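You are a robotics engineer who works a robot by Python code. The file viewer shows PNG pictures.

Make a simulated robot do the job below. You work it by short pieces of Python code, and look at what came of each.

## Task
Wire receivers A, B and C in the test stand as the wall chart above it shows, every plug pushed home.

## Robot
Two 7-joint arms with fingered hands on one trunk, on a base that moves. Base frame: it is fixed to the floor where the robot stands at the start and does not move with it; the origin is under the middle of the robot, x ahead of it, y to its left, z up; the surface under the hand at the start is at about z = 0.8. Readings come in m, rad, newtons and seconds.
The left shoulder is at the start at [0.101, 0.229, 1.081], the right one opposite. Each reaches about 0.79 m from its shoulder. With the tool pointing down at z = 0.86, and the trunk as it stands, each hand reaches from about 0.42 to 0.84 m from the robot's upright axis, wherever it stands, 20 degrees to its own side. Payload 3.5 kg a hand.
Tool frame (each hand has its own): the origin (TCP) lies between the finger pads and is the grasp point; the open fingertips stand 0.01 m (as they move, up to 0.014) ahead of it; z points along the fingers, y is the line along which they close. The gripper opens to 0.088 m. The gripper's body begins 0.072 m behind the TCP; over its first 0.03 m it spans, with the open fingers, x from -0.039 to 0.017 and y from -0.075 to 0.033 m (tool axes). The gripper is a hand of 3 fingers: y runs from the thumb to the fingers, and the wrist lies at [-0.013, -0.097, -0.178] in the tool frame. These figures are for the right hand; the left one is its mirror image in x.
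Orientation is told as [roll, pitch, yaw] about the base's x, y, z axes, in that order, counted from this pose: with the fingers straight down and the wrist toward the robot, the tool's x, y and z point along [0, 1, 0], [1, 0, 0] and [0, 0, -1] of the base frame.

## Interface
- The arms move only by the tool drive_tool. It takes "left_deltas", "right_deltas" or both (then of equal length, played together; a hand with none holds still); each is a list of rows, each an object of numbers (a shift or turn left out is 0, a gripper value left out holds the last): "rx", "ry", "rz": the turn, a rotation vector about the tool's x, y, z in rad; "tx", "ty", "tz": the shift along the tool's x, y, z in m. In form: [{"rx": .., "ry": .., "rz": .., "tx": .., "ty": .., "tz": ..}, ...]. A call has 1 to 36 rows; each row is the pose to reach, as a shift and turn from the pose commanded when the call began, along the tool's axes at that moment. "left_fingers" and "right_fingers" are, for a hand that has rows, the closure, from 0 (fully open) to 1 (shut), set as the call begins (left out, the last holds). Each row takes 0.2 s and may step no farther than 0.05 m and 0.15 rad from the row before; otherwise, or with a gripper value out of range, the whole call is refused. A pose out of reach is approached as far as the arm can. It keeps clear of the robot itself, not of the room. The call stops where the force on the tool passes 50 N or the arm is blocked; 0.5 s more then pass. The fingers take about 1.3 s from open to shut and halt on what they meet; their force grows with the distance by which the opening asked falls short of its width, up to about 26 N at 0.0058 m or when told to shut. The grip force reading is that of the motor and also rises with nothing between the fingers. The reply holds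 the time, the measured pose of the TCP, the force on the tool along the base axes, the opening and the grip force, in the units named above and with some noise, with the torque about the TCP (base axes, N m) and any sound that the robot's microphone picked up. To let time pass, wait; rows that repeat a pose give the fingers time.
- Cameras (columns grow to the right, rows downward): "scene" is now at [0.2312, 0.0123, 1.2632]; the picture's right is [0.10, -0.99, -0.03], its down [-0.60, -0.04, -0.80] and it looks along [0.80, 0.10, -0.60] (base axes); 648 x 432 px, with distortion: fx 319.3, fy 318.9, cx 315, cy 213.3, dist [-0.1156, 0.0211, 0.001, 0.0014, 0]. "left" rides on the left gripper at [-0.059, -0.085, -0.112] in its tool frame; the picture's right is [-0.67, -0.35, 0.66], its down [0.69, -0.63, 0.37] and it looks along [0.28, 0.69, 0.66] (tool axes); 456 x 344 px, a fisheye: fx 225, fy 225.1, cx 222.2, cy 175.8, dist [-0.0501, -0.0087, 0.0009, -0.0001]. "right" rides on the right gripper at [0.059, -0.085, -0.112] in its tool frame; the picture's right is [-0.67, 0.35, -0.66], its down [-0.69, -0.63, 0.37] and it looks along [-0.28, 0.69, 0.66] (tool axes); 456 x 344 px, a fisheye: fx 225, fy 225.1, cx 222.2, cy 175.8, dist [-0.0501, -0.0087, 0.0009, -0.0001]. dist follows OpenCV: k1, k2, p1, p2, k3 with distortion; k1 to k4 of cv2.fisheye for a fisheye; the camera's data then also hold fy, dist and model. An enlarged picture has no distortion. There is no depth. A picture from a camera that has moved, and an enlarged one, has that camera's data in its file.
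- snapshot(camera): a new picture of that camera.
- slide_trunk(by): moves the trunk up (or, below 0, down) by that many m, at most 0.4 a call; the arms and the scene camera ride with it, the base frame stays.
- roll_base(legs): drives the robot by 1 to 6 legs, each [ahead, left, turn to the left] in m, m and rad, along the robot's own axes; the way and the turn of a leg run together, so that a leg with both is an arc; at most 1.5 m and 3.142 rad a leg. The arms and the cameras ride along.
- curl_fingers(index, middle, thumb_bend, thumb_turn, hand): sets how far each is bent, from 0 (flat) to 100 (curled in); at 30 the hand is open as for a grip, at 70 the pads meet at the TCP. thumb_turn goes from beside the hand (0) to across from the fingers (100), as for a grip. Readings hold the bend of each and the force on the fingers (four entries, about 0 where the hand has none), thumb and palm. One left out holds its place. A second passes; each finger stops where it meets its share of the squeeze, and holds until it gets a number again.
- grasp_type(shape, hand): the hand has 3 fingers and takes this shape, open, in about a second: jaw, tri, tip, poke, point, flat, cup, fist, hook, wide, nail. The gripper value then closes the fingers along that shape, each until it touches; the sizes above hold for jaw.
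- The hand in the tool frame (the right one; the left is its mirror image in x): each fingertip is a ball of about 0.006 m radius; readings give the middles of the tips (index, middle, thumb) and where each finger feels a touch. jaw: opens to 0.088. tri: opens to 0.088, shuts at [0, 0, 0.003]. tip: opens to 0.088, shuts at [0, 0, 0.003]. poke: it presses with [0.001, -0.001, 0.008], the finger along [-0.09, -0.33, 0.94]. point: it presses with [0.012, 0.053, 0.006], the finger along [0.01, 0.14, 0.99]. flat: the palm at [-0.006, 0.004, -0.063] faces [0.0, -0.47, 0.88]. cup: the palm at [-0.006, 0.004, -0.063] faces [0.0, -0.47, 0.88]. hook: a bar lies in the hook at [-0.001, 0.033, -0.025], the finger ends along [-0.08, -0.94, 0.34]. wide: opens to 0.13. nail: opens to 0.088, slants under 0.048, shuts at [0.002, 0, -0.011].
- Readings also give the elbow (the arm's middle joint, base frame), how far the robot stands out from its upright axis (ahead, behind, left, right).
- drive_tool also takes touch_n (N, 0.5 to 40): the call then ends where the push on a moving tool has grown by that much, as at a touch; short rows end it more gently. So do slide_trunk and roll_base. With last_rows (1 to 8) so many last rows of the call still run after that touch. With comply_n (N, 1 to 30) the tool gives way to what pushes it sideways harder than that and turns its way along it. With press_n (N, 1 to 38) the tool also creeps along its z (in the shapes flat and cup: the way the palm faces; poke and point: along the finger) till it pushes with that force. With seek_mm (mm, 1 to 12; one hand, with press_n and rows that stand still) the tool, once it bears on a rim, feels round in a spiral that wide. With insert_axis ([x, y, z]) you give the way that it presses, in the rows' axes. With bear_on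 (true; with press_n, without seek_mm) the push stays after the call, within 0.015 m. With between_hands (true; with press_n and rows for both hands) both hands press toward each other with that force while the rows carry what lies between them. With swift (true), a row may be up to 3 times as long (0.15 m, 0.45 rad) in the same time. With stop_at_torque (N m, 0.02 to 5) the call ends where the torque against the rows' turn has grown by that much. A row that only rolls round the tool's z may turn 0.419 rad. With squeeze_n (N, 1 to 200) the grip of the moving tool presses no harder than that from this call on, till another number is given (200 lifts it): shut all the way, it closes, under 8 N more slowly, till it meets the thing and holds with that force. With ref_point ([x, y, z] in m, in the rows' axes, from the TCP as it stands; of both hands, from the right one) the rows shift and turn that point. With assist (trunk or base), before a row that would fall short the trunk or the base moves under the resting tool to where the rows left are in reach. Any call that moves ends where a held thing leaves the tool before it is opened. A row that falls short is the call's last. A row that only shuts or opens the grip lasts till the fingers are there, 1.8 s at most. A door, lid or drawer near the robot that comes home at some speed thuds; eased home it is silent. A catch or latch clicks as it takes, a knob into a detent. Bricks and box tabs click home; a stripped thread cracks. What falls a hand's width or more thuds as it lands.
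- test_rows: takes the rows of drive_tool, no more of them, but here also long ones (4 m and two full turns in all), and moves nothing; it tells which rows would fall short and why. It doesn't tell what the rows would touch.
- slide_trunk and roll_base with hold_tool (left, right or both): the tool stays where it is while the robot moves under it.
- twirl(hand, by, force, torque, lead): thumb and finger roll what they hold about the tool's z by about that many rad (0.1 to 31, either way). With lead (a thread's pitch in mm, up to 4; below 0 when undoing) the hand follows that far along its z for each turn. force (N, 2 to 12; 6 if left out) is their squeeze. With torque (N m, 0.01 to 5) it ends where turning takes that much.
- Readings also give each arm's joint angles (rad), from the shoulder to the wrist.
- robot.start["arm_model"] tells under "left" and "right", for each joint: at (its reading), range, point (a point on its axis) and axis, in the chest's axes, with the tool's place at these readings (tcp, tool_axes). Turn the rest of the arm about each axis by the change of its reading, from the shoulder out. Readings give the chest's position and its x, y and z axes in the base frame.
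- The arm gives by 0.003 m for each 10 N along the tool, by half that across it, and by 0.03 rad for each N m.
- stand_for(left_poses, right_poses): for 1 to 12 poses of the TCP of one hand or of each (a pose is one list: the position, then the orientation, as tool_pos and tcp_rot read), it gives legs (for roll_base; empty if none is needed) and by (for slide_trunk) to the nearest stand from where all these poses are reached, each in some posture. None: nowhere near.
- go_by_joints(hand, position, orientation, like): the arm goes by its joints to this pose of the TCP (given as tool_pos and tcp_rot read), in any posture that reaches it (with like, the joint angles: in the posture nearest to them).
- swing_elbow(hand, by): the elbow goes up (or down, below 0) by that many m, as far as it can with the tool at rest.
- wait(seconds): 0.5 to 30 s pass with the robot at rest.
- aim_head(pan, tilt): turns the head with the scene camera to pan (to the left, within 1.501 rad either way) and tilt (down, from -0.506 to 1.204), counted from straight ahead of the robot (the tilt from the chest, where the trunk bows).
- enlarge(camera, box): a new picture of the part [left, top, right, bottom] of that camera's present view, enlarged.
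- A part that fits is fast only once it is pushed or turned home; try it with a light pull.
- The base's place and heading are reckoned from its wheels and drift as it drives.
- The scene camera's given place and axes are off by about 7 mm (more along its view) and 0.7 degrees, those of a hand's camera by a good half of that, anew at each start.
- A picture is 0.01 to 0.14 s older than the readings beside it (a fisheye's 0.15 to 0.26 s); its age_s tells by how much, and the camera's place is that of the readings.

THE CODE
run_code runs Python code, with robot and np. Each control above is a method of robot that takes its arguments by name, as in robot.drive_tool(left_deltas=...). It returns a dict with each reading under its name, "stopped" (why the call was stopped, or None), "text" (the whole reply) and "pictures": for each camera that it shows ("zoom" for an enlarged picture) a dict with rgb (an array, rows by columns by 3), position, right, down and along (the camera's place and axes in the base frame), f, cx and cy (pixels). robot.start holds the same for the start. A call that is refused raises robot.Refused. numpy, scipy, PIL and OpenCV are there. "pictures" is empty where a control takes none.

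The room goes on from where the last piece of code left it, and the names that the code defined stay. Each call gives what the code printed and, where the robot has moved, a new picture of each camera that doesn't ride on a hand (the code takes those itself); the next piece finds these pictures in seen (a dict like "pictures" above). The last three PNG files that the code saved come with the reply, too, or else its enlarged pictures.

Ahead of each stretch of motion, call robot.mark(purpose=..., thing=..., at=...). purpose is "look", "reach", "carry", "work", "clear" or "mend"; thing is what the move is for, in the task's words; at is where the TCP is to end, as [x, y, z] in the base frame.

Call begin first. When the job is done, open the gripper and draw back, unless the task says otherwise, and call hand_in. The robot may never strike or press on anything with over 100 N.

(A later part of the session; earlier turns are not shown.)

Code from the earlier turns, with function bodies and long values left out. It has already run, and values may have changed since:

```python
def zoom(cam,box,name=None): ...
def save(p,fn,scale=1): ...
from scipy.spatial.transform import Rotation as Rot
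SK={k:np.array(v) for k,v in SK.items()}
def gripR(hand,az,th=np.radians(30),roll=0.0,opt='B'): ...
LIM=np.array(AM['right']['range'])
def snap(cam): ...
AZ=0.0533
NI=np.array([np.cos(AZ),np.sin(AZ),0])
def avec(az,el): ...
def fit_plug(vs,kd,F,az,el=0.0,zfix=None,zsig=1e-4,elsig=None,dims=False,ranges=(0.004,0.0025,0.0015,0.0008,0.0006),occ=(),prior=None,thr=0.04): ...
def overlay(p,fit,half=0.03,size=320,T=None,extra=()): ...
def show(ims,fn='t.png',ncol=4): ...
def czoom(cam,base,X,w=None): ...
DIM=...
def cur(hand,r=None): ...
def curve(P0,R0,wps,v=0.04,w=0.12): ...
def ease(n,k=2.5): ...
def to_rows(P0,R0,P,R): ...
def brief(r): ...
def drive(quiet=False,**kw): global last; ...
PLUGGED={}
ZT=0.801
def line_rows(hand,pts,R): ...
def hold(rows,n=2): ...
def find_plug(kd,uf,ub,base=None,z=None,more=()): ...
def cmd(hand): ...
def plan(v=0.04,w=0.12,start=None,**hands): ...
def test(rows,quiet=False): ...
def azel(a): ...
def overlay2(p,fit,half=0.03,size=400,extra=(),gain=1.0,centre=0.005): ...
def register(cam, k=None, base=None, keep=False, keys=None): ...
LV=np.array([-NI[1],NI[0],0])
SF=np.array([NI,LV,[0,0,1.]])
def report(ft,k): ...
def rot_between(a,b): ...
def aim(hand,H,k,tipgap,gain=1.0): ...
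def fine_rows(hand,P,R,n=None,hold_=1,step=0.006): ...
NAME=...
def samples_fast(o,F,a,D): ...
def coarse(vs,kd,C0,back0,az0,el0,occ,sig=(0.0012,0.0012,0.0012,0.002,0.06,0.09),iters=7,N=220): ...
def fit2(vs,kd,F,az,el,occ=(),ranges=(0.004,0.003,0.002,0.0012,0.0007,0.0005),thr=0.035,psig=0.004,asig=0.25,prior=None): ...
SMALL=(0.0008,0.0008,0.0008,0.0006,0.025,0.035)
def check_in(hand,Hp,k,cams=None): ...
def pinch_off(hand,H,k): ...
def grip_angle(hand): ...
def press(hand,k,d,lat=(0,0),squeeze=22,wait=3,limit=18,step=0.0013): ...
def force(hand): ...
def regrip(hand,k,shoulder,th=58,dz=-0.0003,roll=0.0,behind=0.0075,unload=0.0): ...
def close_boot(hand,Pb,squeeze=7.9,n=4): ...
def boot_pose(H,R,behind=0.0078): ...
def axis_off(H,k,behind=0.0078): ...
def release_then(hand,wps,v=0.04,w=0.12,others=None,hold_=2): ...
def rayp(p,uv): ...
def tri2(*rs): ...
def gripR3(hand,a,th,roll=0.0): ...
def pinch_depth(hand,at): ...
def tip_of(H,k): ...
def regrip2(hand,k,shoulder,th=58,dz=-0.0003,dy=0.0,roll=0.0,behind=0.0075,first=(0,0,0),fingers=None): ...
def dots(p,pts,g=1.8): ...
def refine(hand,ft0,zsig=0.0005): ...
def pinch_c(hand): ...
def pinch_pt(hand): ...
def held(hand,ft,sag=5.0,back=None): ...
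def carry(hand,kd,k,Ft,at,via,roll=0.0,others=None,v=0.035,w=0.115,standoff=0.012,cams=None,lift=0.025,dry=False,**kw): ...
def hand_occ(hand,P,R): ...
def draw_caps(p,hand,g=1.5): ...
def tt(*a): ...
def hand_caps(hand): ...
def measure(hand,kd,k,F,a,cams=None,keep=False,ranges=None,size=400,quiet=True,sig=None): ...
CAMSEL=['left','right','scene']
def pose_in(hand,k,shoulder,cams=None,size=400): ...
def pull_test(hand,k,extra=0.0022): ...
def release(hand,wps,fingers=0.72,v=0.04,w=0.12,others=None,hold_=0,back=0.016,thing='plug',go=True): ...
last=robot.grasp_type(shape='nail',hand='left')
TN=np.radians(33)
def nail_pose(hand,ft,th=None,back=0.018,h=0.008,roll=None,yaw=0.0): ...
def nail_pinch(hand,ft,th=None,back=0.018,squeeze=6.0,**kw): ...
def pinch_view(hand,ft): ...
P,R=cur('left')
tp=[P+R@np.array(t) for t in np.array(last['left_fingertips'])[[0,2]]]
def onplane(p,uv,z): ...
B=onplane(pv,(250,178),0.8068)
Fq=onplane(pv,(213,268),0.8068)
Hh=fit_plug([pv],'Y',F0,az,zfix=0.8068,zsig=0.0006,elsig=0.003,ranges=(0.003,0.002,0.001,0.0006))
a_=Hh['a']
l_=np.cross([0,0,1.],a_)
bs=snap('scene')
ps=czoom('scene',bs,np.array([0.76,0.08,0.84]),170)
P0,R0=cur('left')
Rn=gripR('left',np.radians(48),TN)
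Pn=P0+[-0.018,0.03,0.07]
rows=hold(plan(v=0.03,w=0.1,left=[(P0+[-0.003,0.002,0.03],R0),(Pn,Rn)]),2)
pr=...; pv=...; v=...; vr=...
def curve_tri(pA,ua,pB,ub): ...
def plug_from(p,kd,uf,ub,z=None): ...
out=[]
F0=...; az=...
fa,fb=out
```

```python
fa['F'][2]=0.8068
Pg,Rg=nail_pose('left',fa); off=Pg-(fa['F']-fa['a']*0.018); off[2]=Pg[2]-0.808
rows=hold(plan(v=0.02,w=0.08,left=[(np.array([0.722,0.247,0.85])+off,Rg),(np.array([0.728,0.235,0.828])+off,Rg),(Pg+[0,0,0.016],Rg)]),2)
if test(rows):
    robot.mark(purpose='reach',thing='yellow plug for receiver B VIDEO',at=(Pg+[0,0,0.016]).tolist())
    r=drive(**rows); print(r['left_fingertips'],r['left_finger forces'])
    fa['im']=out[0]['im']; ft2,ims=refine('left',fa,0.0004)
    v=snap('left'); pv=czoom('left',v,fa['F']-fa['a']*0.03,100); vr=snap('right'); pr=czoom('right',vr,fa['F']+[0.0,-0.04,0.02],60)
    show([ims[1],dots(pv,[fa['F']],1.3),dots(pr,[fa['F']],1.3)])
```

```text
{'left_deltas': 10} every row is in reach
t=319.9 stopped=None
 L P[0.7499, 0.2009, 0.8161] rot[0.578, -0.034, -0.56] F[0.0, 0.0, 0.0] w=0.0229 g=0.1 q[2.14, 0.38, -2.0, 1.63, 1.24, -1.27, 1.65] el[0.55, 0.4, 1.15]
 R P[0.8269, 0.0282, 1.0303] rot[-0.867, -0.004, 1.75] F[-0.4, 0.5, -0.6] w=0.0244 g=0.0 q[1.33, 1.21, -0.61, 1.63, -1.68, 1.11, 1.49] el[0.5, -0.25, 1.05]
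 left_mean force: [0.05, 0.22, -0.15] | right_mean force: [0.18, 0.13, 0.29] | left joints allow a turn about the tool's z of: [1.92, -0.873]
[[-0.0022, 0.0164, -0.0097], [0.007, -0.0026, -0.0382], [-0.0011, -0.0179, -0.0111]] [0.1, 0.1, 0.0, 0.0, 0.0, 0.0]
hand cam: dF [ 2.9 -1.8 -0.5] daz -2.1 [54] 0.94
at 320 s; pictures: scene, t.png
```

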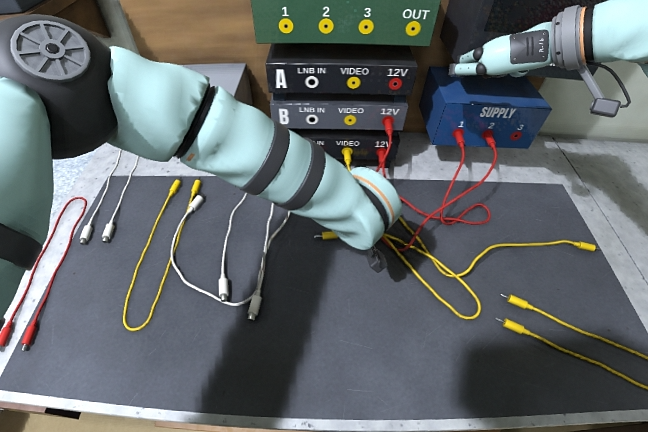

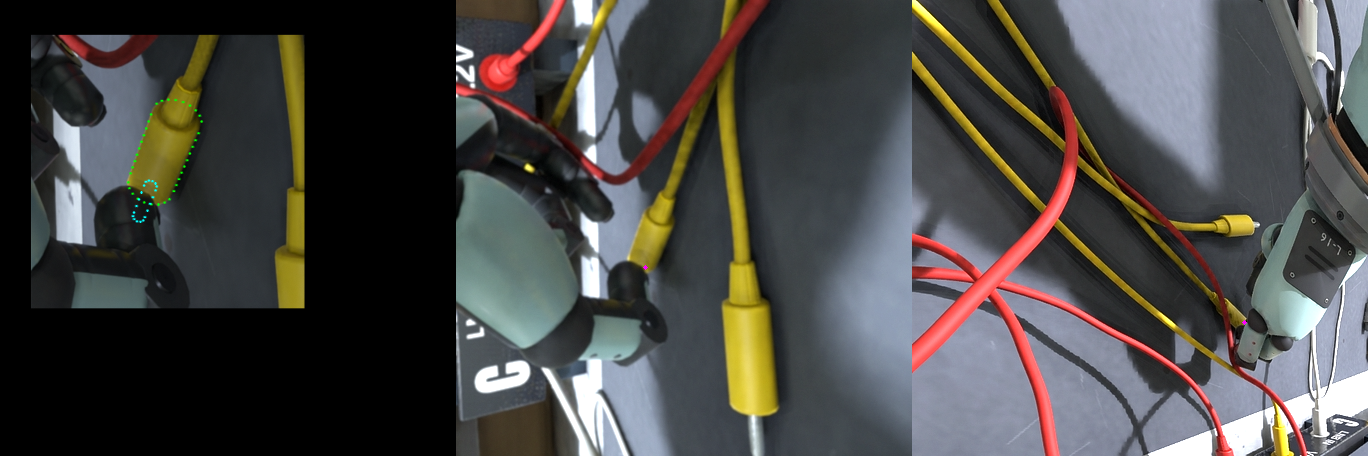

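```python
def nail_down(hand,ft,th=None,back=0.018,**kw):
    Pg,Rg=nail_pose(hand,ft,th,back,**kw); P0,R0=cur(hand); top=Pg+[0,0,0.003]
    fn,_=curve(P0,R0,[(np.r_[Pg[:2],max(top[2]+0.006,(P0[2]+top[2])/2)],Rg),(top,Rg)]); n=int(np.ceil(np.linalg.norm(top-P0)/0.005)); P,R=fn(np.linspace(0,1,n+1)[1:])
    zs=np.arange(0.0015,-0.0051,-0.0013); P=list(P)+[Pg+[0,0,z] for z in zs]; R=list(R)+[Rg]*len(zs)
    rows={hand+'_deltas':line_rows(hand,P,R)}
    if not test(rows,quiet=True): return None
    r=drive(quiet=True,**rows,touch_n=2.5); e=cur(hand)[0]-Pg
    print('down',r['stopped'] and 'touch','z err %.1f'%(e[2]*1e3),r[hand+'_finger forces'],r.get(hand+'_touch'))
    v=snap(hand); p=czoom(hand,v,ft['F']-0.015*ft['a'],50); P,R=cur(hand)
    Hh=fit2([p],ft['kd'],ft['F'],ft['az'],0.0,occ=hand_occ(hand,P,R)[:2],ranges=(0.004,0.003,0.002,0.001,0.0006),psig=0.003,asig=0.08,prior=lambda x:np.array([(x[2]-ft['F'][2])/0.0002,x[4]/0.005]))
    l_=np.cross([0,0,1.],Hh['a']); d=Hh['F']-pinch_pt(hand)
    print('plug: back %.1f left %.1f daz %.1f'%(d@Hh['a']*1e3,d@l_*1e3,np.degrees(Hh['az']-ft['az'])),Hh['n'],round(Hh['inl'],2),'ez %.1f'%(e[2]*1e3))
    Hh['im']=overlay2(p,Hh,size=400,half=0.035,centre=0.015,gain=1.0 if ft['kd']=='W' else 1.5); Hh['ez']=e[2]; Hh['back']=d@Hh['a']; Hh['lat']=d@l_
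    return Hh
def nail_shut(hand,Hh,back=0.018,squeeze=6.0):
    P1,R1=cur(hand); l_=np.cross([0,0,1.],Hh['a']); d=Hh['a']*(Hh['back']-back)*(abs(Hh['back']-back)>0.0015)+l_*Hh['lat']*(abs(Hh['lat'])>0.002); d[2]=0; c=R1.T@d
    r=drive(quiet=True,**{hand+'_deltas':[dict(tx=float(c[0]),ty=float(c[1]),tz=float(c[2]))]*5,hand+'_fingers':1.0},squeeze_n=squeeze,press_n=3,insert_axis=(R1.T@np.array([0,0,-1.])).tolist())
    print('shut',r['stopped'],np.round((cur(hand)[0]-P1)*1e3,1),r[hand+'_fingertips'],r[hand+'_finger forces'],r.get(hand+'_touch'),'centre z %.4f'%pinch_pt(hand)[2])
    return r
Hh=nail_down('left',ft2,back=0.017); show([Hh['im'],pinch_view('left',ft2)])
```

```text
down touch z err -0.7 [0.0, 0.0, 0.0, 0.1, 1.4, 0.0] [None, None, [-0.0063, -0.014, -0.0042]]
plug: back 16.1 left -3.4 daz -6.2 [56] 0.91 ez -0.7
at 322 s; pictures: scene, t.png
```

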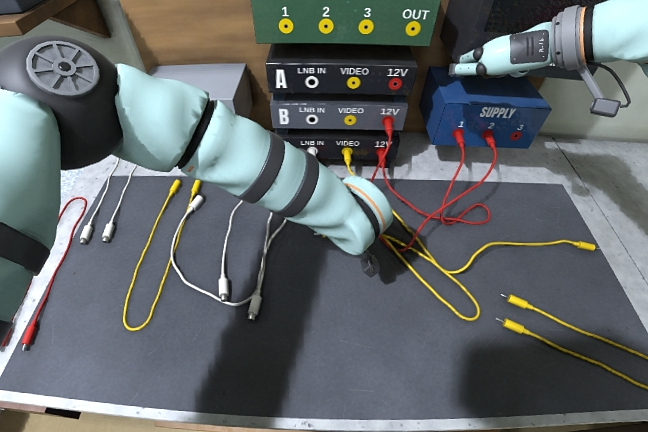

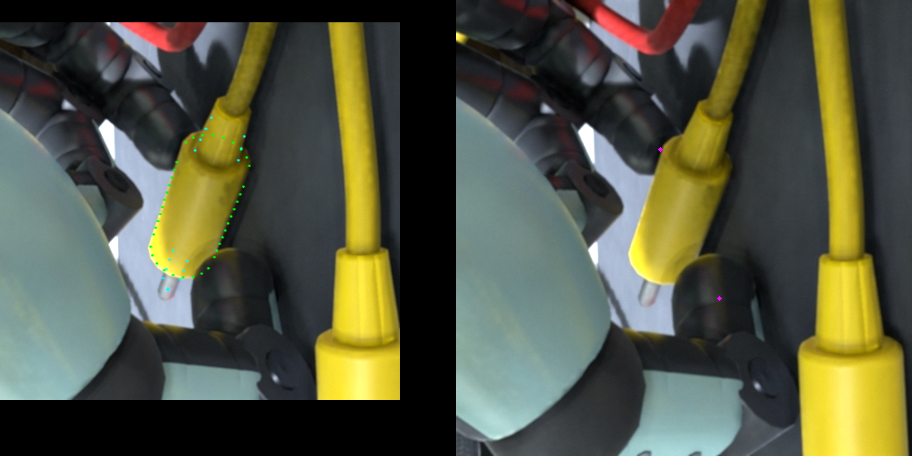

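```python
r=nail_shut('left',Hh,back=0.017,squeeze=6.5)
Ft,at=held('left',Hh,sag=2); print(pinch_depth('left',at)); show([pinch_view('left',Hh)])
```

```text
shut None [ 2.5 -2.5  0. ] [[-0.0026, 0.0076, -0.0106], [0.007, -0.0039, -0.0433], [-0.0017, -0.0129, -0.0119]] [7.9, 0.0, 0.0, 0.0, 5.9, 0.1] [[-0.0031, 0.0044, -0.0076], None, [-0.0017, -0.0088, -0.0111]] centre z 0.8070
pinch 17.4 mm behind the shoulder, tilt 31
[42.0, 10.0]
at 324 s; pictures: scene, t.png
```

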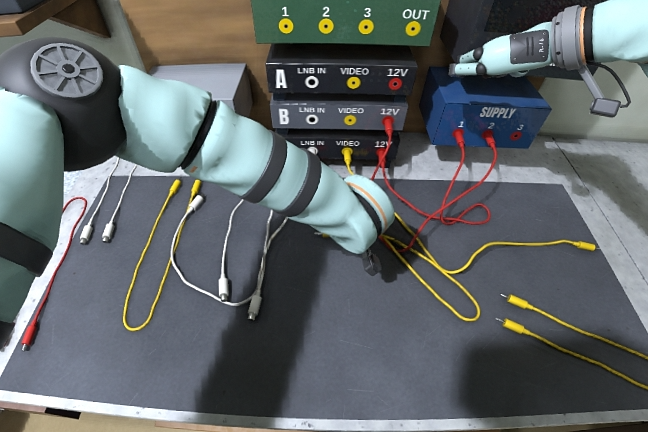

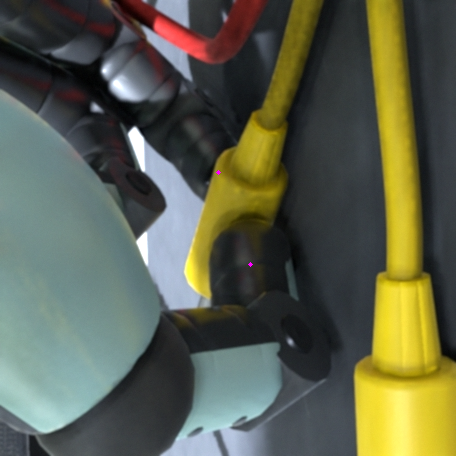

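```python
P0,R0=cur('left')
via=[(P0+[-0.008,0.02,0.06],gripR('left',np.radians(35),TN)),(np.array([0.765,0.203,0.905]),gripR('left',np.radians(12),TN))]
H=carry('left','Y','BV',Ft,at,via,lift=0.02,v=0.025,w=0.1)
if H: show(H['ims'])
```

```text
t=327.2 stopped=None
 L P[0.8173, 0.1855, 0.9122] rot[0.536, 0.002, -1.512] F[0.2, -0.6, -0.2] w=0.0051 g=3.5 q[2.46, 0.4, -2.52, 1.35, 0.71, 0.34, 0.88] el[0.52, 0.39, 1.23]
 R P[0.8267, 0.0279, 1.0306] rot[-0.867, -0.006, 1.75] F[0.4, -0.5, -0.2] w=0.0244 g=0.2 q[1.34, 1.22, -0.61, 1.63, -1.68, 1.11, 1.49] el[0.5, -0.25, 1.05]
 left_mean force: [0.02, -0.24, -0.34] | left_touch: [[-0.002, 0.003, -0.009], -, [-0.0025, -0.0087, -0.0099]] | right_mean force: [-0.41, -0.19, -0.26] | left joints allow a turn about the tool's z of: [0.873, -2.793]
[[-0.0028, 0.0067, -0.0099], [0.0063, -0.0027, -0.0462], [-0.0017, -0.0129, -0.0119]] [3.6, 0.1, 0.0, 0.0, 3.8, 0.1]
shoulder [-29.8   -0.5    6.36] tip [-17.71  -0.85  12.8 ] yaw,pitch [-1.7 28. ] [36, 1, 38] 0.92 sd [0.1  0.06 0.09] [0.2 0.3]
depth angles [13.0, 26.0]
at 327 s; pictures: scene, t.png
```

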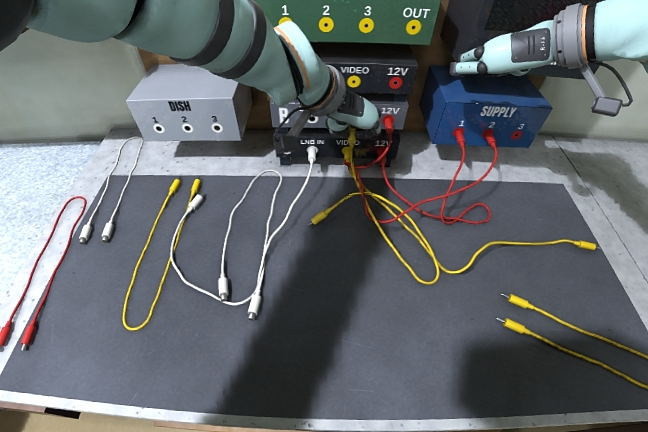

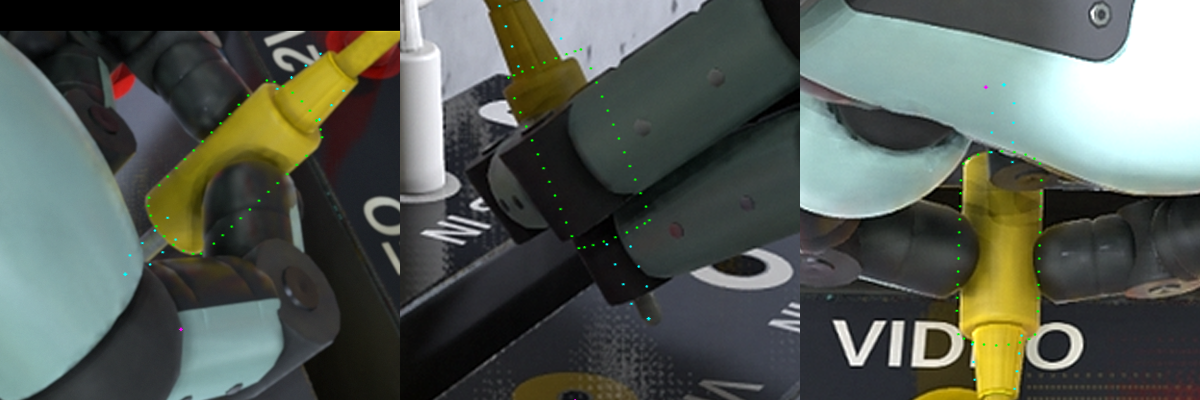

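```python
def approach(hand,H,k,gap=0.003,cams=None,gain=1.0,dz=0.0,**kw):
    P,R,Hp=aim(hand,H,k,gap,gain); P=P+[0,0,dz]; Hp['F']=Hp['F']+[0,0,dz]; rows=fine_rows(hand,P,R,hold_=2)
    if not test(rows,quiet=True): return None
    robot.mark(purpose='carry',thing='plug for '+NAME[k],at=P.tolist())
    r=drive(quiet=True,**rows,**kw); print('approach err',np.round(SF@(cur(hand)[0]-P)*1e3,1),r['stopped'],np.round(r[hand+'_joint angles'],2),r[hand+'_finger forces'])
    H=measure(hand,H['kd'],k,Hp['F']+cur(hand)[0]-P,Hp['a'],cams=cams,sig=SMALL if abs(H['el'])<0.15 else (0.001,0.001,0.001,0.001,0.04,0.09))
    print('  back %.1f depth angles'%((H['F']-pinch_pt(hand))@H['a']*1e3),pinch_depth(hand,cur(hand)[1].T@H['a'])); return H
H=approach('left',H,'BV',gap=0.004,gain=0.36,dz=-0.0008,left_fingers=1.0,squeeze_n=10)
show(H['ims'])
```

```text
approach err [1.4 0.3 0. ] None [ 2.38  0.33 -2.57  1.1   0.41  0.66  1.15] [3.8, 0.0, 0.0, 0.1, 4.1, 0.0]
shoulder [-16.06   0.38  -3.89] tip [-3.69  0.7   1.98] yaw,pitch [ 1.5 25.4] [41, 22, 46] 0.91 sd [0.08 0.04 0.08] [0.1 0.2]
  back 15.0 depth angles [9.0, 12.0]
at 329 s; pictures: scene, t.png
```

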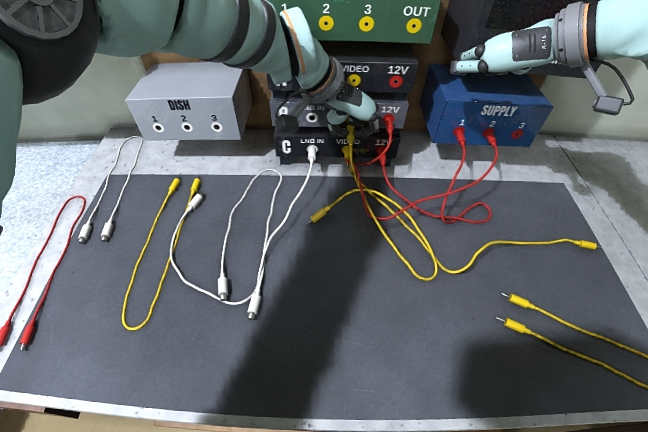

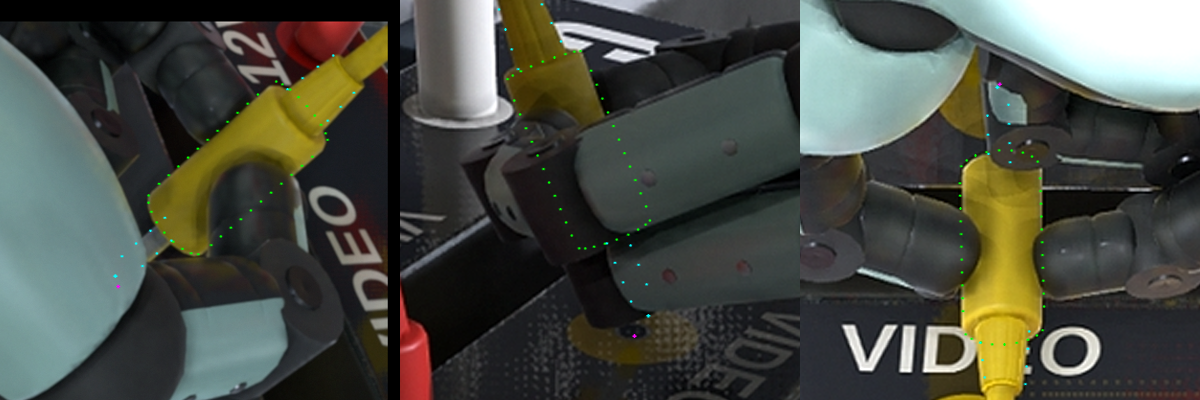

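```python
t=tip_of(H,'BV')/1e3; P0,R0=cur('left'); lat=SF.T@np.array([0,-t[1],-t[2]-0.0003])
pts=[P0+lat*0.6,P0+lat+NI*0.001,P0+lat+NI*0.0025,P0+lat+NI*0.004,P0+lat+NI*0.0052]
robot.mark(purpose='work',thing='plug into '+NAME['BV'],at=pts[-1].tolist())
r=drive(quiet=True,left_deltas=line_rows('left',pts+[pts[-1]]*2,R0),touch_n=3)
d=cur('left')[0]-P0; print(np.round(SF@d*1e3,1),np.round(SF@(pts[-1]-P0)*1e3,1),r['stopped'],np.round(force('left'),1),r['left_finger forces'])
H=measure('left','Y','BV',H['F']+d,H['a'],sig=(0.001,0.001,0.001,0.001,0.04,0.09)); show(H['ims'])
```

```text
[ 4.7 -0.6 -2.1] [ 5.2 -0.7 -2.3] None [-0.2 -0.   0. ] [4.0, 0.1, 0.1, 0.1, 4.1, 0.0]
shoulder [-12.02  -0.55  -6.32] tip [-0.13 -0.45  0.49] yaw,pitch [ 0.4 29.8] [40, 27, 42] 0.89 sd [0.08 0.05 0.08] [0.2 0.2]
at 331 s; pictures: scene, t.png
```

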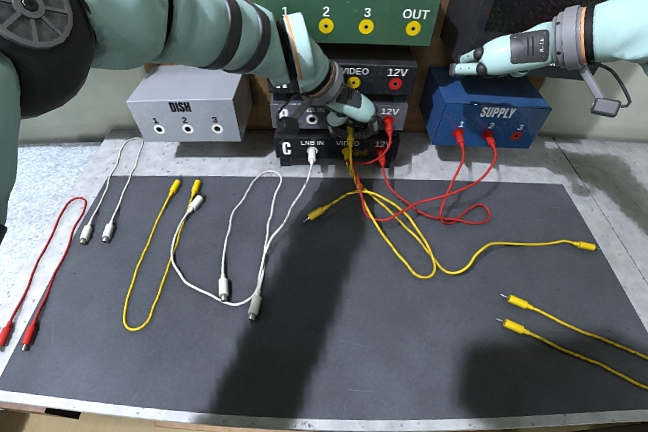

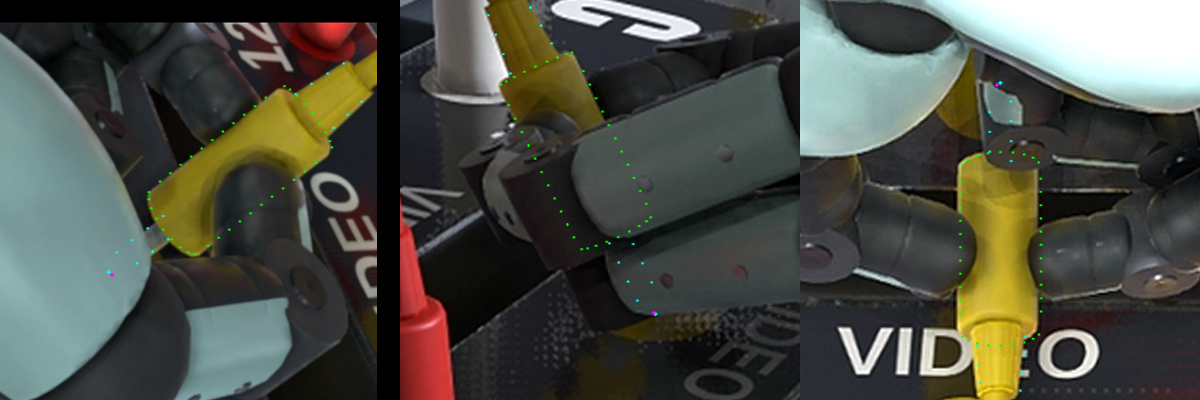

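```python
def lever(hand,H,k,d0=0.0018,d1=0.006,th_end=31,touch=6.0,n=8):
    P0,R0=cur(hand); c=pinch_c(hand); C0=P0+R0@c; tipw=H['F']+H['a']*DIM[H['kd']]['Lp']; Lq=(tipw-C0)@H['a']
    off=C0-(tipw-H['a']*Lq); th0=np.arcsin(R0[:,2]@NI); Ps=[];Rs=[]
    for i,f in enumerate(np.r_[0,0,np.linspace(0,1,n+1)[1:]]):
        ph=H['el']*(1-f); d=d0+(d1-d0)*f**1.3
        C=SK[k]+NI*d-avec(H['az']+(AZ-H['az'])*f,ph)*Lq+off
        if i==0: C=(C+C0)/2
        R=Rot.from_rotvec(-LV*(np.radians(th_end)-th0)*f**1.5).as_matrix()@R0; Ps.append(C-R@c); Rs.append(R)
    rows={hand+'_deltas':line_rows(hand,Ps+[Ps[-1]]*2,Rs+[Rs[-1]]*2)}
    if not test(rows,quiet=True): return None
    robot.mark(purpose='work',thing='plug into '+NAME[k],at=Ps[-1].tolist())
    r=drive(quiet=True,**rows,touch_n=touch)
    print('lever err',np.round(SF@(cur(hand)[0]-Ps[-1])*1e3,1),r['stopped'] and r['stopped'][:40],np.round(force(hand),1),r[hand+'_finger forces'],'tilt %.0f'%np.degrees(np.arcsin(cur(hand)[1][:,2]@NI)))
    C=pinch_pt(hand)-off; a=SK[k]+NI*d1*0.6-C; a/=np.linalg.norm(a)
    return measure(hand,H['kd'],k,C+a*(Lq-DIM[H['kd']]['Lp']),a,sig=(0.001,0.001,0.001,0.0015,0.05,0.12))
H=lever('left',H,'BV'); show(H['ims'])
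```

```text
lever err [-0.3 -1.2 -0.2] None [-2.5 -0.  -1.4] [6.6, 0.1, 0.1, 0.0, 6.9, 0.1] tilt 31
shoulder [-10.61   0.44  -0.72] tip [3.05 0.04 0.31] yaw,pitch [-1.7  4.3] [43, 25, 36] 0.92 sd [0.08 0.05 0.06] [0.1 0.2]
at 334 s; pictures: scene, t.png
```

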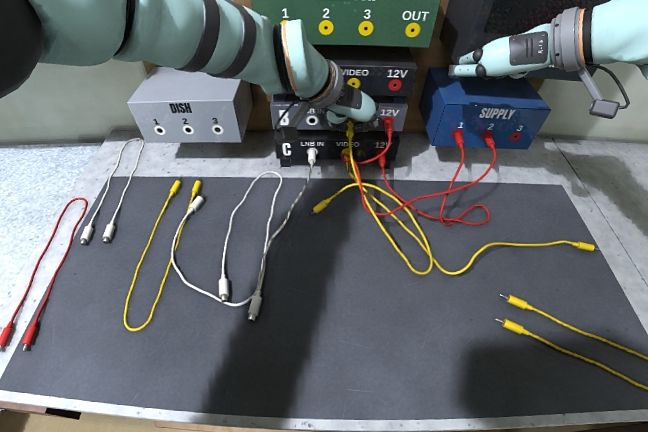

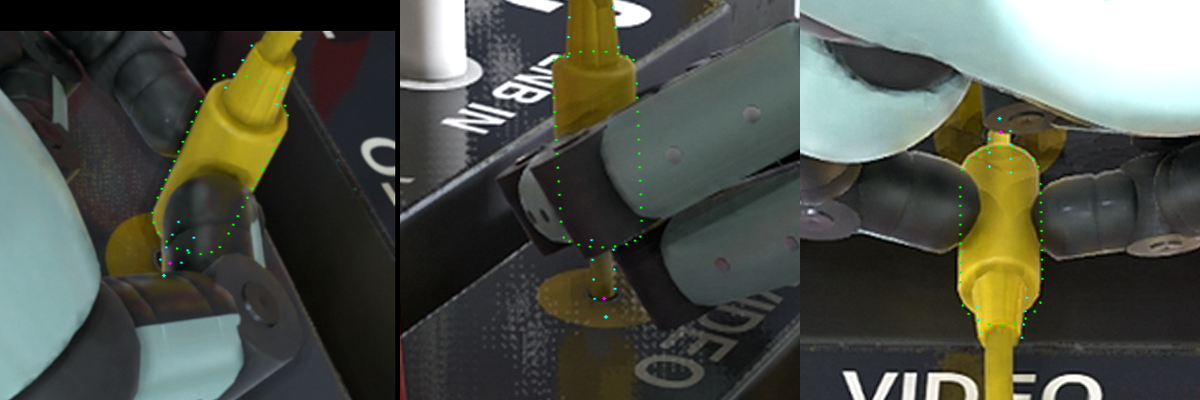

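```python
def feed2(hand,H,k,d,squeeze=16,th=None,wait=0,limit=None,step=0.0014,dz=0.0,gain=1.0):
    P0,R0=cur(hand); c=pinch_c(hand); C0=P0+R0@c; ly,lz=pinch_off(hand,H,k); lat=(LV*ly+np.array([0,0,lz]))*gain+[0,0,dz]
    th0=np.arcsin(R0[:,2]@NI); dth=0 if th is None else max(0,np.radians(th)-th0); n=max(2,int(np.ceil(d/step))); Ps=[P0]*wait; Rs=[R0]*wait
    for i in range(n):
        f=(i+1)/n; R=Rot.from_rotvec(-LV*dth*min(1,1.5*f)).as_matrix()@R0; Ps.append(C0+NI*d*f+lat*min(1,(i+1)/2)-R@c); Rs.append(R)
    rows={hand+'_deltas':line_rows(hand,Ps+[Ps[-1]]*2,Rs+[Rs[-1]]*2)}
    if not test(rows,quiet=True): return None
    robot.mark(purpose='work',thing='press the plug home in '+NAME[k],at=Ps[-1].tolist())
    r=drive(quiet=True,**rows,**{hand+'_fingers':1.0},squeeze_n=squeeze,**({'touch_n':limit} if limit else {}))
    mv=SF@(pinch_pt(hand)-C0); s='snap' in r['text']
    print('feed: lat',np.round([ly*1e3,lz*1e3],1),'moved',np.round(mv*1e3,1),r['stopped'] and r['stopped'][:50],'F',np.round(force(hand),1),r[hand+'_finger forces'],'SNAP' if s else '',r.get('heard'))
    sh=(H['F']-SK[k])@NI; H=pose_in(hand,k,-0.0005 if s else min(-0.002,sh+0.8*mv[0])); H['snap']=s; return H
print((H['F']-pinch_pt('left'))@H['a'])
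H=feed2('left',H,'BV',0.008,squeeze=18,th=37,wait=1); show(H['ims'])
```

```text
0.012417764486725734
feed: lat [-0.8  1.7] moved [5.5 0.9 5.1] None F [-1.5 -0.2  2.3] [0.1, 0.0, 0.1, 0.1, 0.0, 0.0]  None
shoulder [-8.46  0.19 -3.98] tip [4.37 0.4  0.82] yaw,pitch [ 0.9 20.5] [50, 52, 51] 0.81 sd [0.08 0.04 0.05] [0.1 0.2]
  pinch 4.9 behind shoulder; depth angles None
at 337 s; pictures: scene, t.png
```

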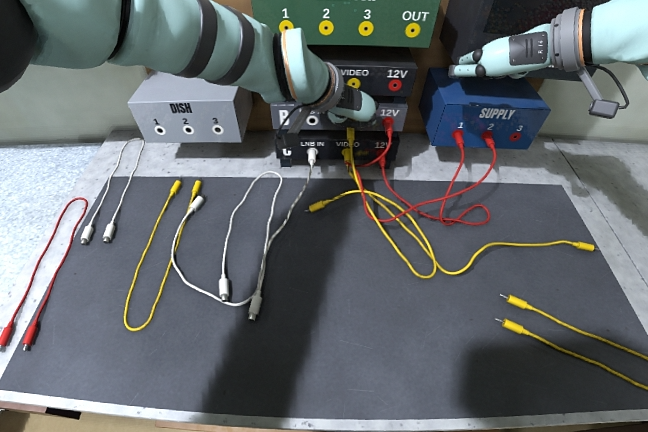

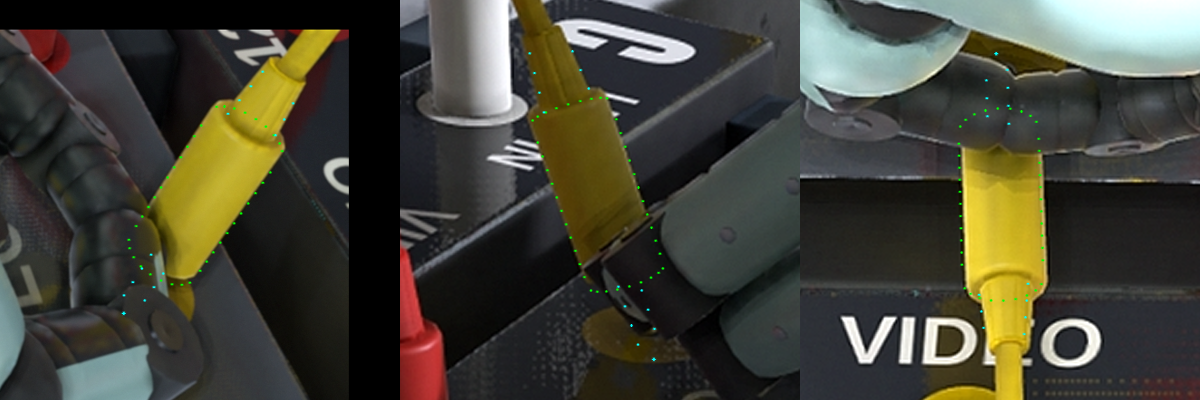

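```python
def regrip_body(hand,H,k,back=0.0185,th=37,deeper=0.0008,fingers=0.75,first=(-0.001,0,0.001),wait=2):
    Pc,Rc=cmd(hand); P0,R0=cur(hand); s=1 if hand=='right' else -1; c=np.array([0.0022*s,-0.0005,-0.011])
    Rb=gripR(hand,AZ,np.radians(th),np.radians(2)*s); C=H['F']-H['a']*back-[0,0,deeper]; C0=P0+R0@c+SF.T@np.array(first)
    dv=Rot.from_matrix(Rb@Rc.T).as_rotvec(); P=[C0-Rc@c]*wait; R=[Rc]*wait
    for f in ease(4,1.6)[0]:
        Rf=Rot.from_rotvec(dv*f).as_matrix()@Rc; P.append(C0+(C-C0)*f-Rf@c); R.append(Rf)
    rows={hand+'_deltas':to_rows(Pc,Rc,P+[P[-1]]*2,R+[R[-1]]*2)}
    if not test(rows,quiet=True): return None
    robot.mark(purpose='mend',thing='plug in '+NAME[k]+', grip it anew',at=P[-1].tolist())
    r=drive(quiet=True,**rows,**{hand+'_fingers':fingers}); print('regrip err',np.round(SF@(cur(hand)[0]-P[-1])*1e3,1),r['stopped'],r[hand+'_finger forces'],r[hand+'_fingertips'])
    return track(hand,H,k)
def track(hand,H,k,cams=None):
    kd=H['kd']; cams=cams or CAMSEL; cs=[register(c,k) for c in cams]; vs=[c(H['F']-H['a']*0.01,45 if n==hand else None) for c,n in zip(cs,cams)]; P,R=cur(hand); occ=hand_occ(hand,P,R)
    s=((SK[k]-H['F'])@NI)/(H['a']@NI)
    F,a=coarse(vs,kd,H['F']+H['a']*s,-s,H['az'],H['el'],occ,sig=(0.001,0.0005,0.0005,0.001,0.05,0.07),iters=6,N=160)
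    H=fit2(vs,kd,F,*azel(a),occ=occ,ranges=(0.0012,0.0008,0.0005)); report(H,k)
    H['ims']=[overlay2(v,H,size=400,centre=0.012,gain=1.0 if kd=='W' else 1.3,extra=[pinch_pt(hand)]) for v in vs]
    d=pinch_pt(hand)-H['F']; u=np.cross(H['a'],LV); print('  pinch: back %.1f left %.1f above %.1f'%(-d@H['a']*1e3,d@LV*1e3,d@u*1e3),pinch_depth(hand,R.T@H['a'])); return H
H=regrip_body('left',H,'BV'); show(H['ims'])
```

```text
regrip err [-0.1 -0.1  0.4] None [0.1, 0.0, 0.0, 0.0, 0.0, 0.0] [[-0.002, 0.017, -0.0094], [0.0083, -0.0035, -0.0392], [-0.0016, -0.017, -0.012]]
shoulder [-10.32  -0.74  -4.1 ] tip [ 2.92 -0.7  -0.59] yaw,pitch [ 0.2 14.8] [49, 3, 38] 0.94 sd [0.15 0.09 0.09] [0.3 0.3]
  pinch: back 16.3 left 0.0 above -2.7 None
at 339 s; pictures: scene, t.png
```

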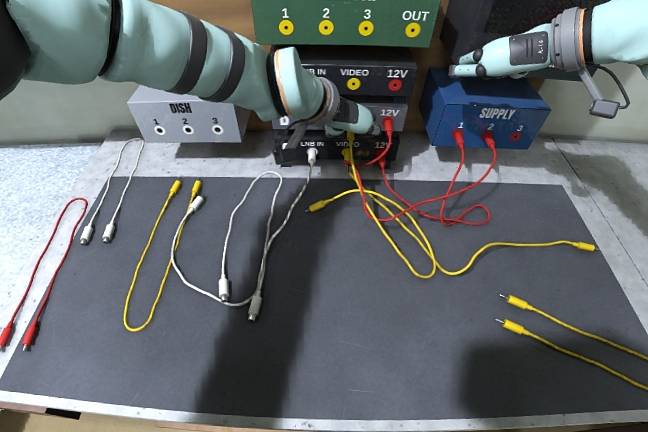

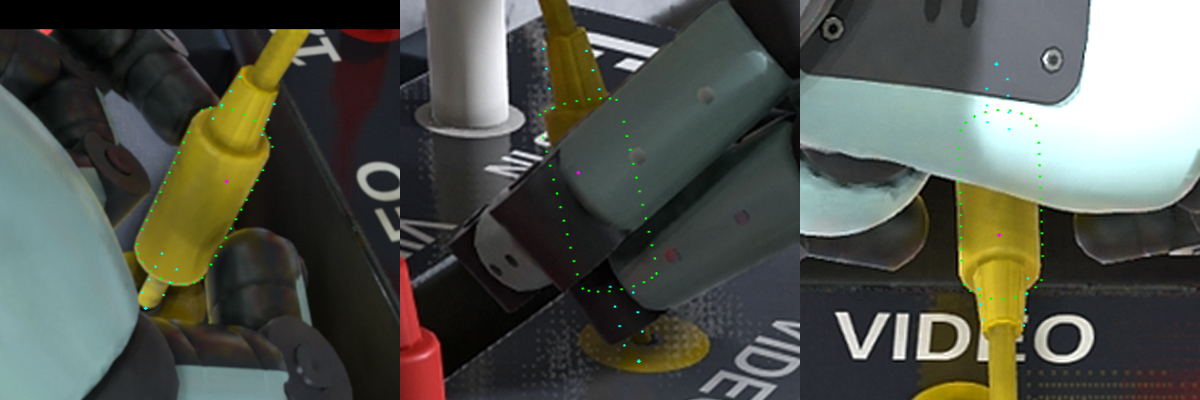

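```python
P0,R0=cur('left'); d=SF.T@np.array([-0.0012,0,0.0012])
r=drive(quiet=True,left_deltas=line_rows('left',[P0+d*0.6]+[P0+d]*5,R0),left_fingers=1.0,squeeze_n=8)
print(np.round(SF@(cur('left')[0]-P0)*1e3,1),r['left_finger forces'],r['left_fingertips'],r.get('left_touch'))
H=track('left',H,'BV'); show(H['ims'])
```

```text
[ 0.4 -0.9  0.3] [6.1, 0.0, 0.0, 0.1, 5.7, 0.0] [[-0.0031, 0.007, -0.0104], [0.0085, -0.0033, -0.0454], [-0.0019, -0.0116, -0.0119]] [[-0.0021, 0.0044, -0.0113], None, [-0.002, -0.0085, -0.012]]
shoulder [-12.06   0.79  -3.83] tip [0.94 0.42 0.48] yaw,pitch [-1.6 18.3] [37, 8, 31] 0.88 sd [0.15 0.12 0.1 ] [0.3 0.2]
  pinch: back 15.3 left -0.1 above -2.2 [-24.0, -1.0]
at 340 s; pictures: scene, t.png
```

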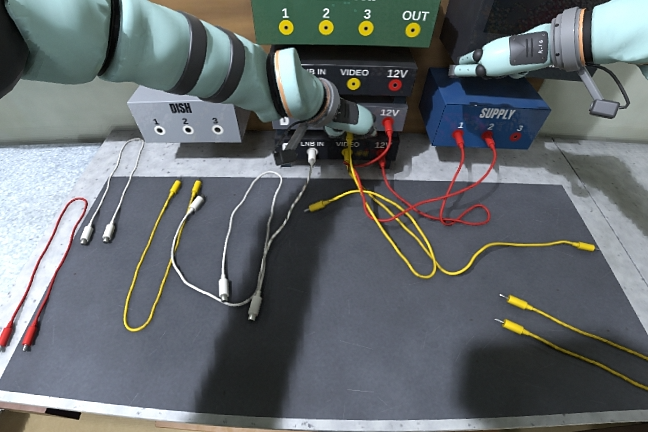

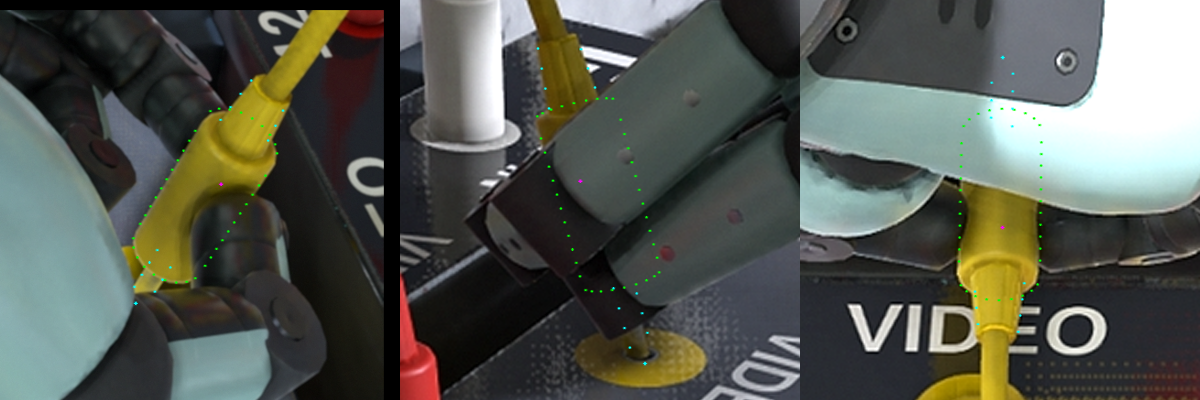

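```python
H=lever('left',H,'BV',d0=0.002,d1=0.005,th_end=37,n=6)
d=pinch_pt('left')-H['F']; print('back',-d@H['a']*1e3,'above',d@np.cross(H['a'],LV)*1e3,pinch_depth('left',cur('left')[1].T@H['a']),last['left_fingertips']); show(H['ims'])
```

```text
lever err [-3.   0.9  0.6] None [-2.8 -0.7 -2.1] [7.8, 0.1, 0.0, 0.1, 7.0, 0.0] tilt 37
shoulder [-11.06  -0.33   0.04] tip [ 2.64 -0.36  0.18] yaw,pitch [-0.1  0.6] [33, 10, 29] 0.93 sd [0.13 0.07 0.06] [0.2 0.2]
back 15.627421327719427 above -1.6134252607530641 [6.0, 8.0] [[-0.0031, 0.007, -0.0104], [0.0076, -0.0021, -0.0491], [-0.0028, -0.0129, -0.012]]
at 342 s; pictures: scene, t.png
```

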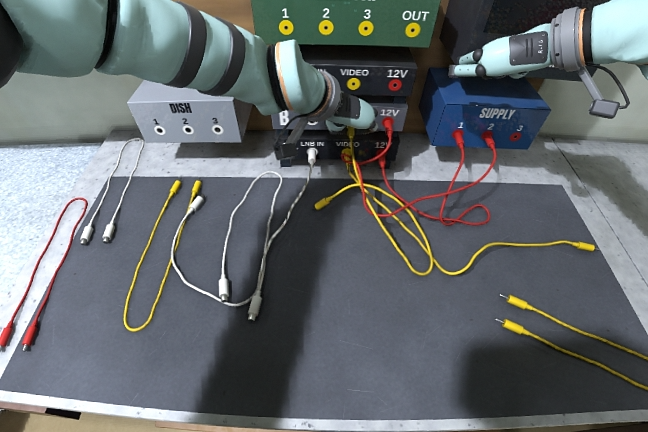

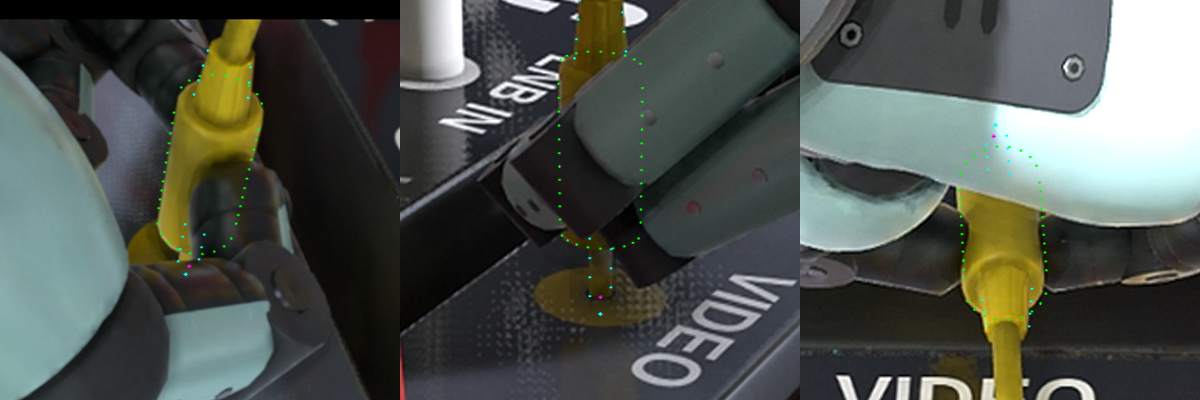

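```python
H=feed2('left',H,'BV',0.007,squeeze=17,wait=1); print(last.get('left_touch'),last['left_fingertips']); show(H['ims'])
```

```text
feed: lat [0.3 0.1] moved [ 4.9 -0.5  0.4] None F [-8.  -0.5 -3. ] [17.4, 0.0, 0.0, 0.1, 15.8, 0.0]  None
shoulder [-5.65 -0.96  0.17] tip [ 8.05 -0.92  0.26] yaw,pitch [0.2 0.4] [33, 9, 28] 0.74 sd [0.12 0.07 0.07] [0.2 0.2]
  pinch 16.1 behind shoulder; depth angles [-12.0, -3.0]
[[-0.0027, 0.003, -0.0107], None, [-0.002, -0.0076, -0.0121]] [[-0.0029, 0.0063, -0.01], [0.0076, -0.0021, -0.0491], [-0.003, -0.0119, -0.0126]]
at 344 s; pictures: scene, t.png
```

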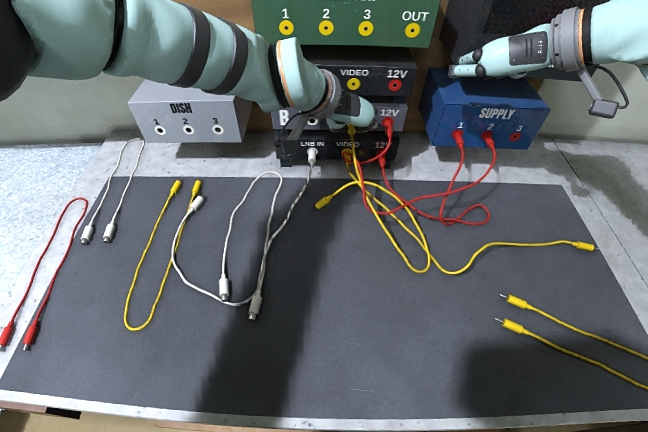

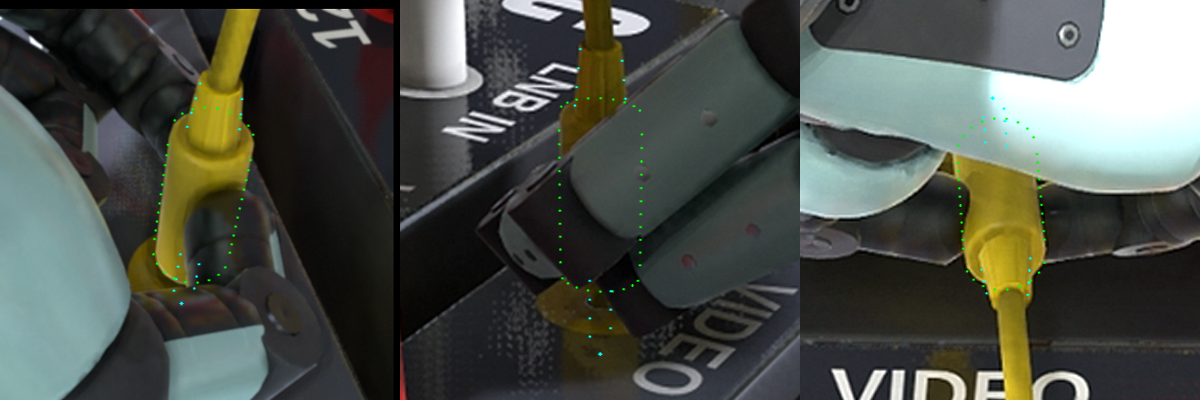

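```python
H=feed2('left',H,'BV',0.008,squeeze=24,wait=0,limit=12,dz=0.0003); print(last.get('left_touch'),last['left_fingertips']); show(H['ims'])
```

```text
feed: lat [ 1.  -0.1] moved [ 6.9 -0.4 -0.5] None F [-14.1  -0.1  -5.5] [24.2, 0.0, 0.0, 0.1, 23.4, 0.1] SNAP snap
shoulder [ 0.82 -0.76  0.19] tip [14.52 -0.77  0.11] yaw,pitch [-0.  -0.4] [28, 12, 28] 0.81 sd [0.12 0.07 0.08] [0.2 0.2]
  pinch 15.7 behind shoulder; depth angles [-28.0, -4.0]
[[-0.002, 0.0041, -0.0108], None, [-0.0028, -0.0066, -0.0129]] [[-0.0029, 0.0063, -0.01], [0.0076, -0.0021, -0.0491], [-0.0034, -0.011, -0.013]]
at 346 s; pictures: scene, t.png
```

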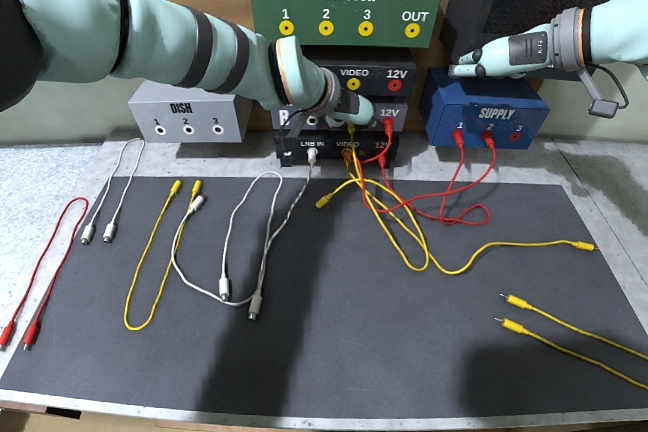

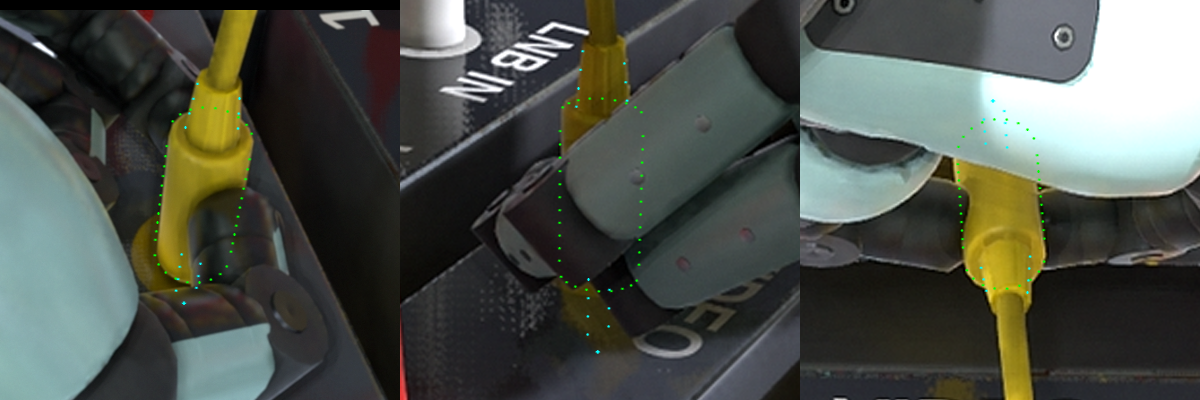

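```python
pull_test('left','BV',extra=0.0012); PLUGGED['BV']='Y2a'
H=pose_in('left','BV',-0.0005); brief(last)
b=snap('scene'); w1=find_plug('W',(224,298),(224,281),b); w2=find_plug('W',(254,316),(257,298),b)
p1=zoom('scene',[160,160,340,330]); save(p1,'a.png',1.5); show([w1['im'],w2['im']]+H['ims'],ncol=5); print(LIM)
```

```text
pull: pre 4.3 cmd 7.2 moved [-2.4 -0.6 -0.9] F [ 0.9  0.5 -1.1] [10.8, 0.1, 0.0, 0.1, 10.4, 0.0] None
shoulder [-0.19  0.05  0.39] tip [13.5  -0.    0.61] yaw,pitch [-0.2  0.9] [30, 4, 24] 0.83 sd [0.16 0.14 0.1 ] [0.3 0.3]
  pinch 16.3 behind shoulder; depth angles [-16.0, 10.0]
t=347.5 stopped=None
 L P[0.8457, 0.1863, 0.9103] rot[0.645, -0.03, -1.513] F[0.8, 0.0, -0.6] w=0.0045 g=11.1 q[2.28, 0.52, -2.24, 1.3, -0.02, 0.16, 1.4] el[0.54, 0.44, 1.19]
 R P[0.8273, 0.0278, 1.0306] rot[-0.869, -0.007, 1.748] F[-0.1, 1.2, 0.2] w=0.0244 g=0.0 q[1.33, 1.21, -0.61, 1.63, -1.68, 1.11, 1.49] el[0.5, -0.25, 1.05]
 left_mean force: [0.83, 0.5, -1.07] | left_touch: [[-0.0017, 0.0029, -0.0103], -, [-0.001, -0.0097, -0.0119]] | right_mean force: [0.04, -0.04, -0.02] | left joints allow a turn about the tool's z of: [1.047, -2.269]
W F [0.5701 0.3618 0.8073] az -164.0 [52] 1.0
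W F [0.5465 0.3139 0.8073] az -183.8 [52] 1.0
[[-1.1519  2.9671]
 [-0.4014  2.5656]
 [-2.5656  2.5656]
 [ 0.0349  2.5133]
 [-2.8623  2.8623]
 [-2.8623  2.8623]
 [-3.002   3.002 ]]
at 348 s; pictures: scene, a.png, t.png
```

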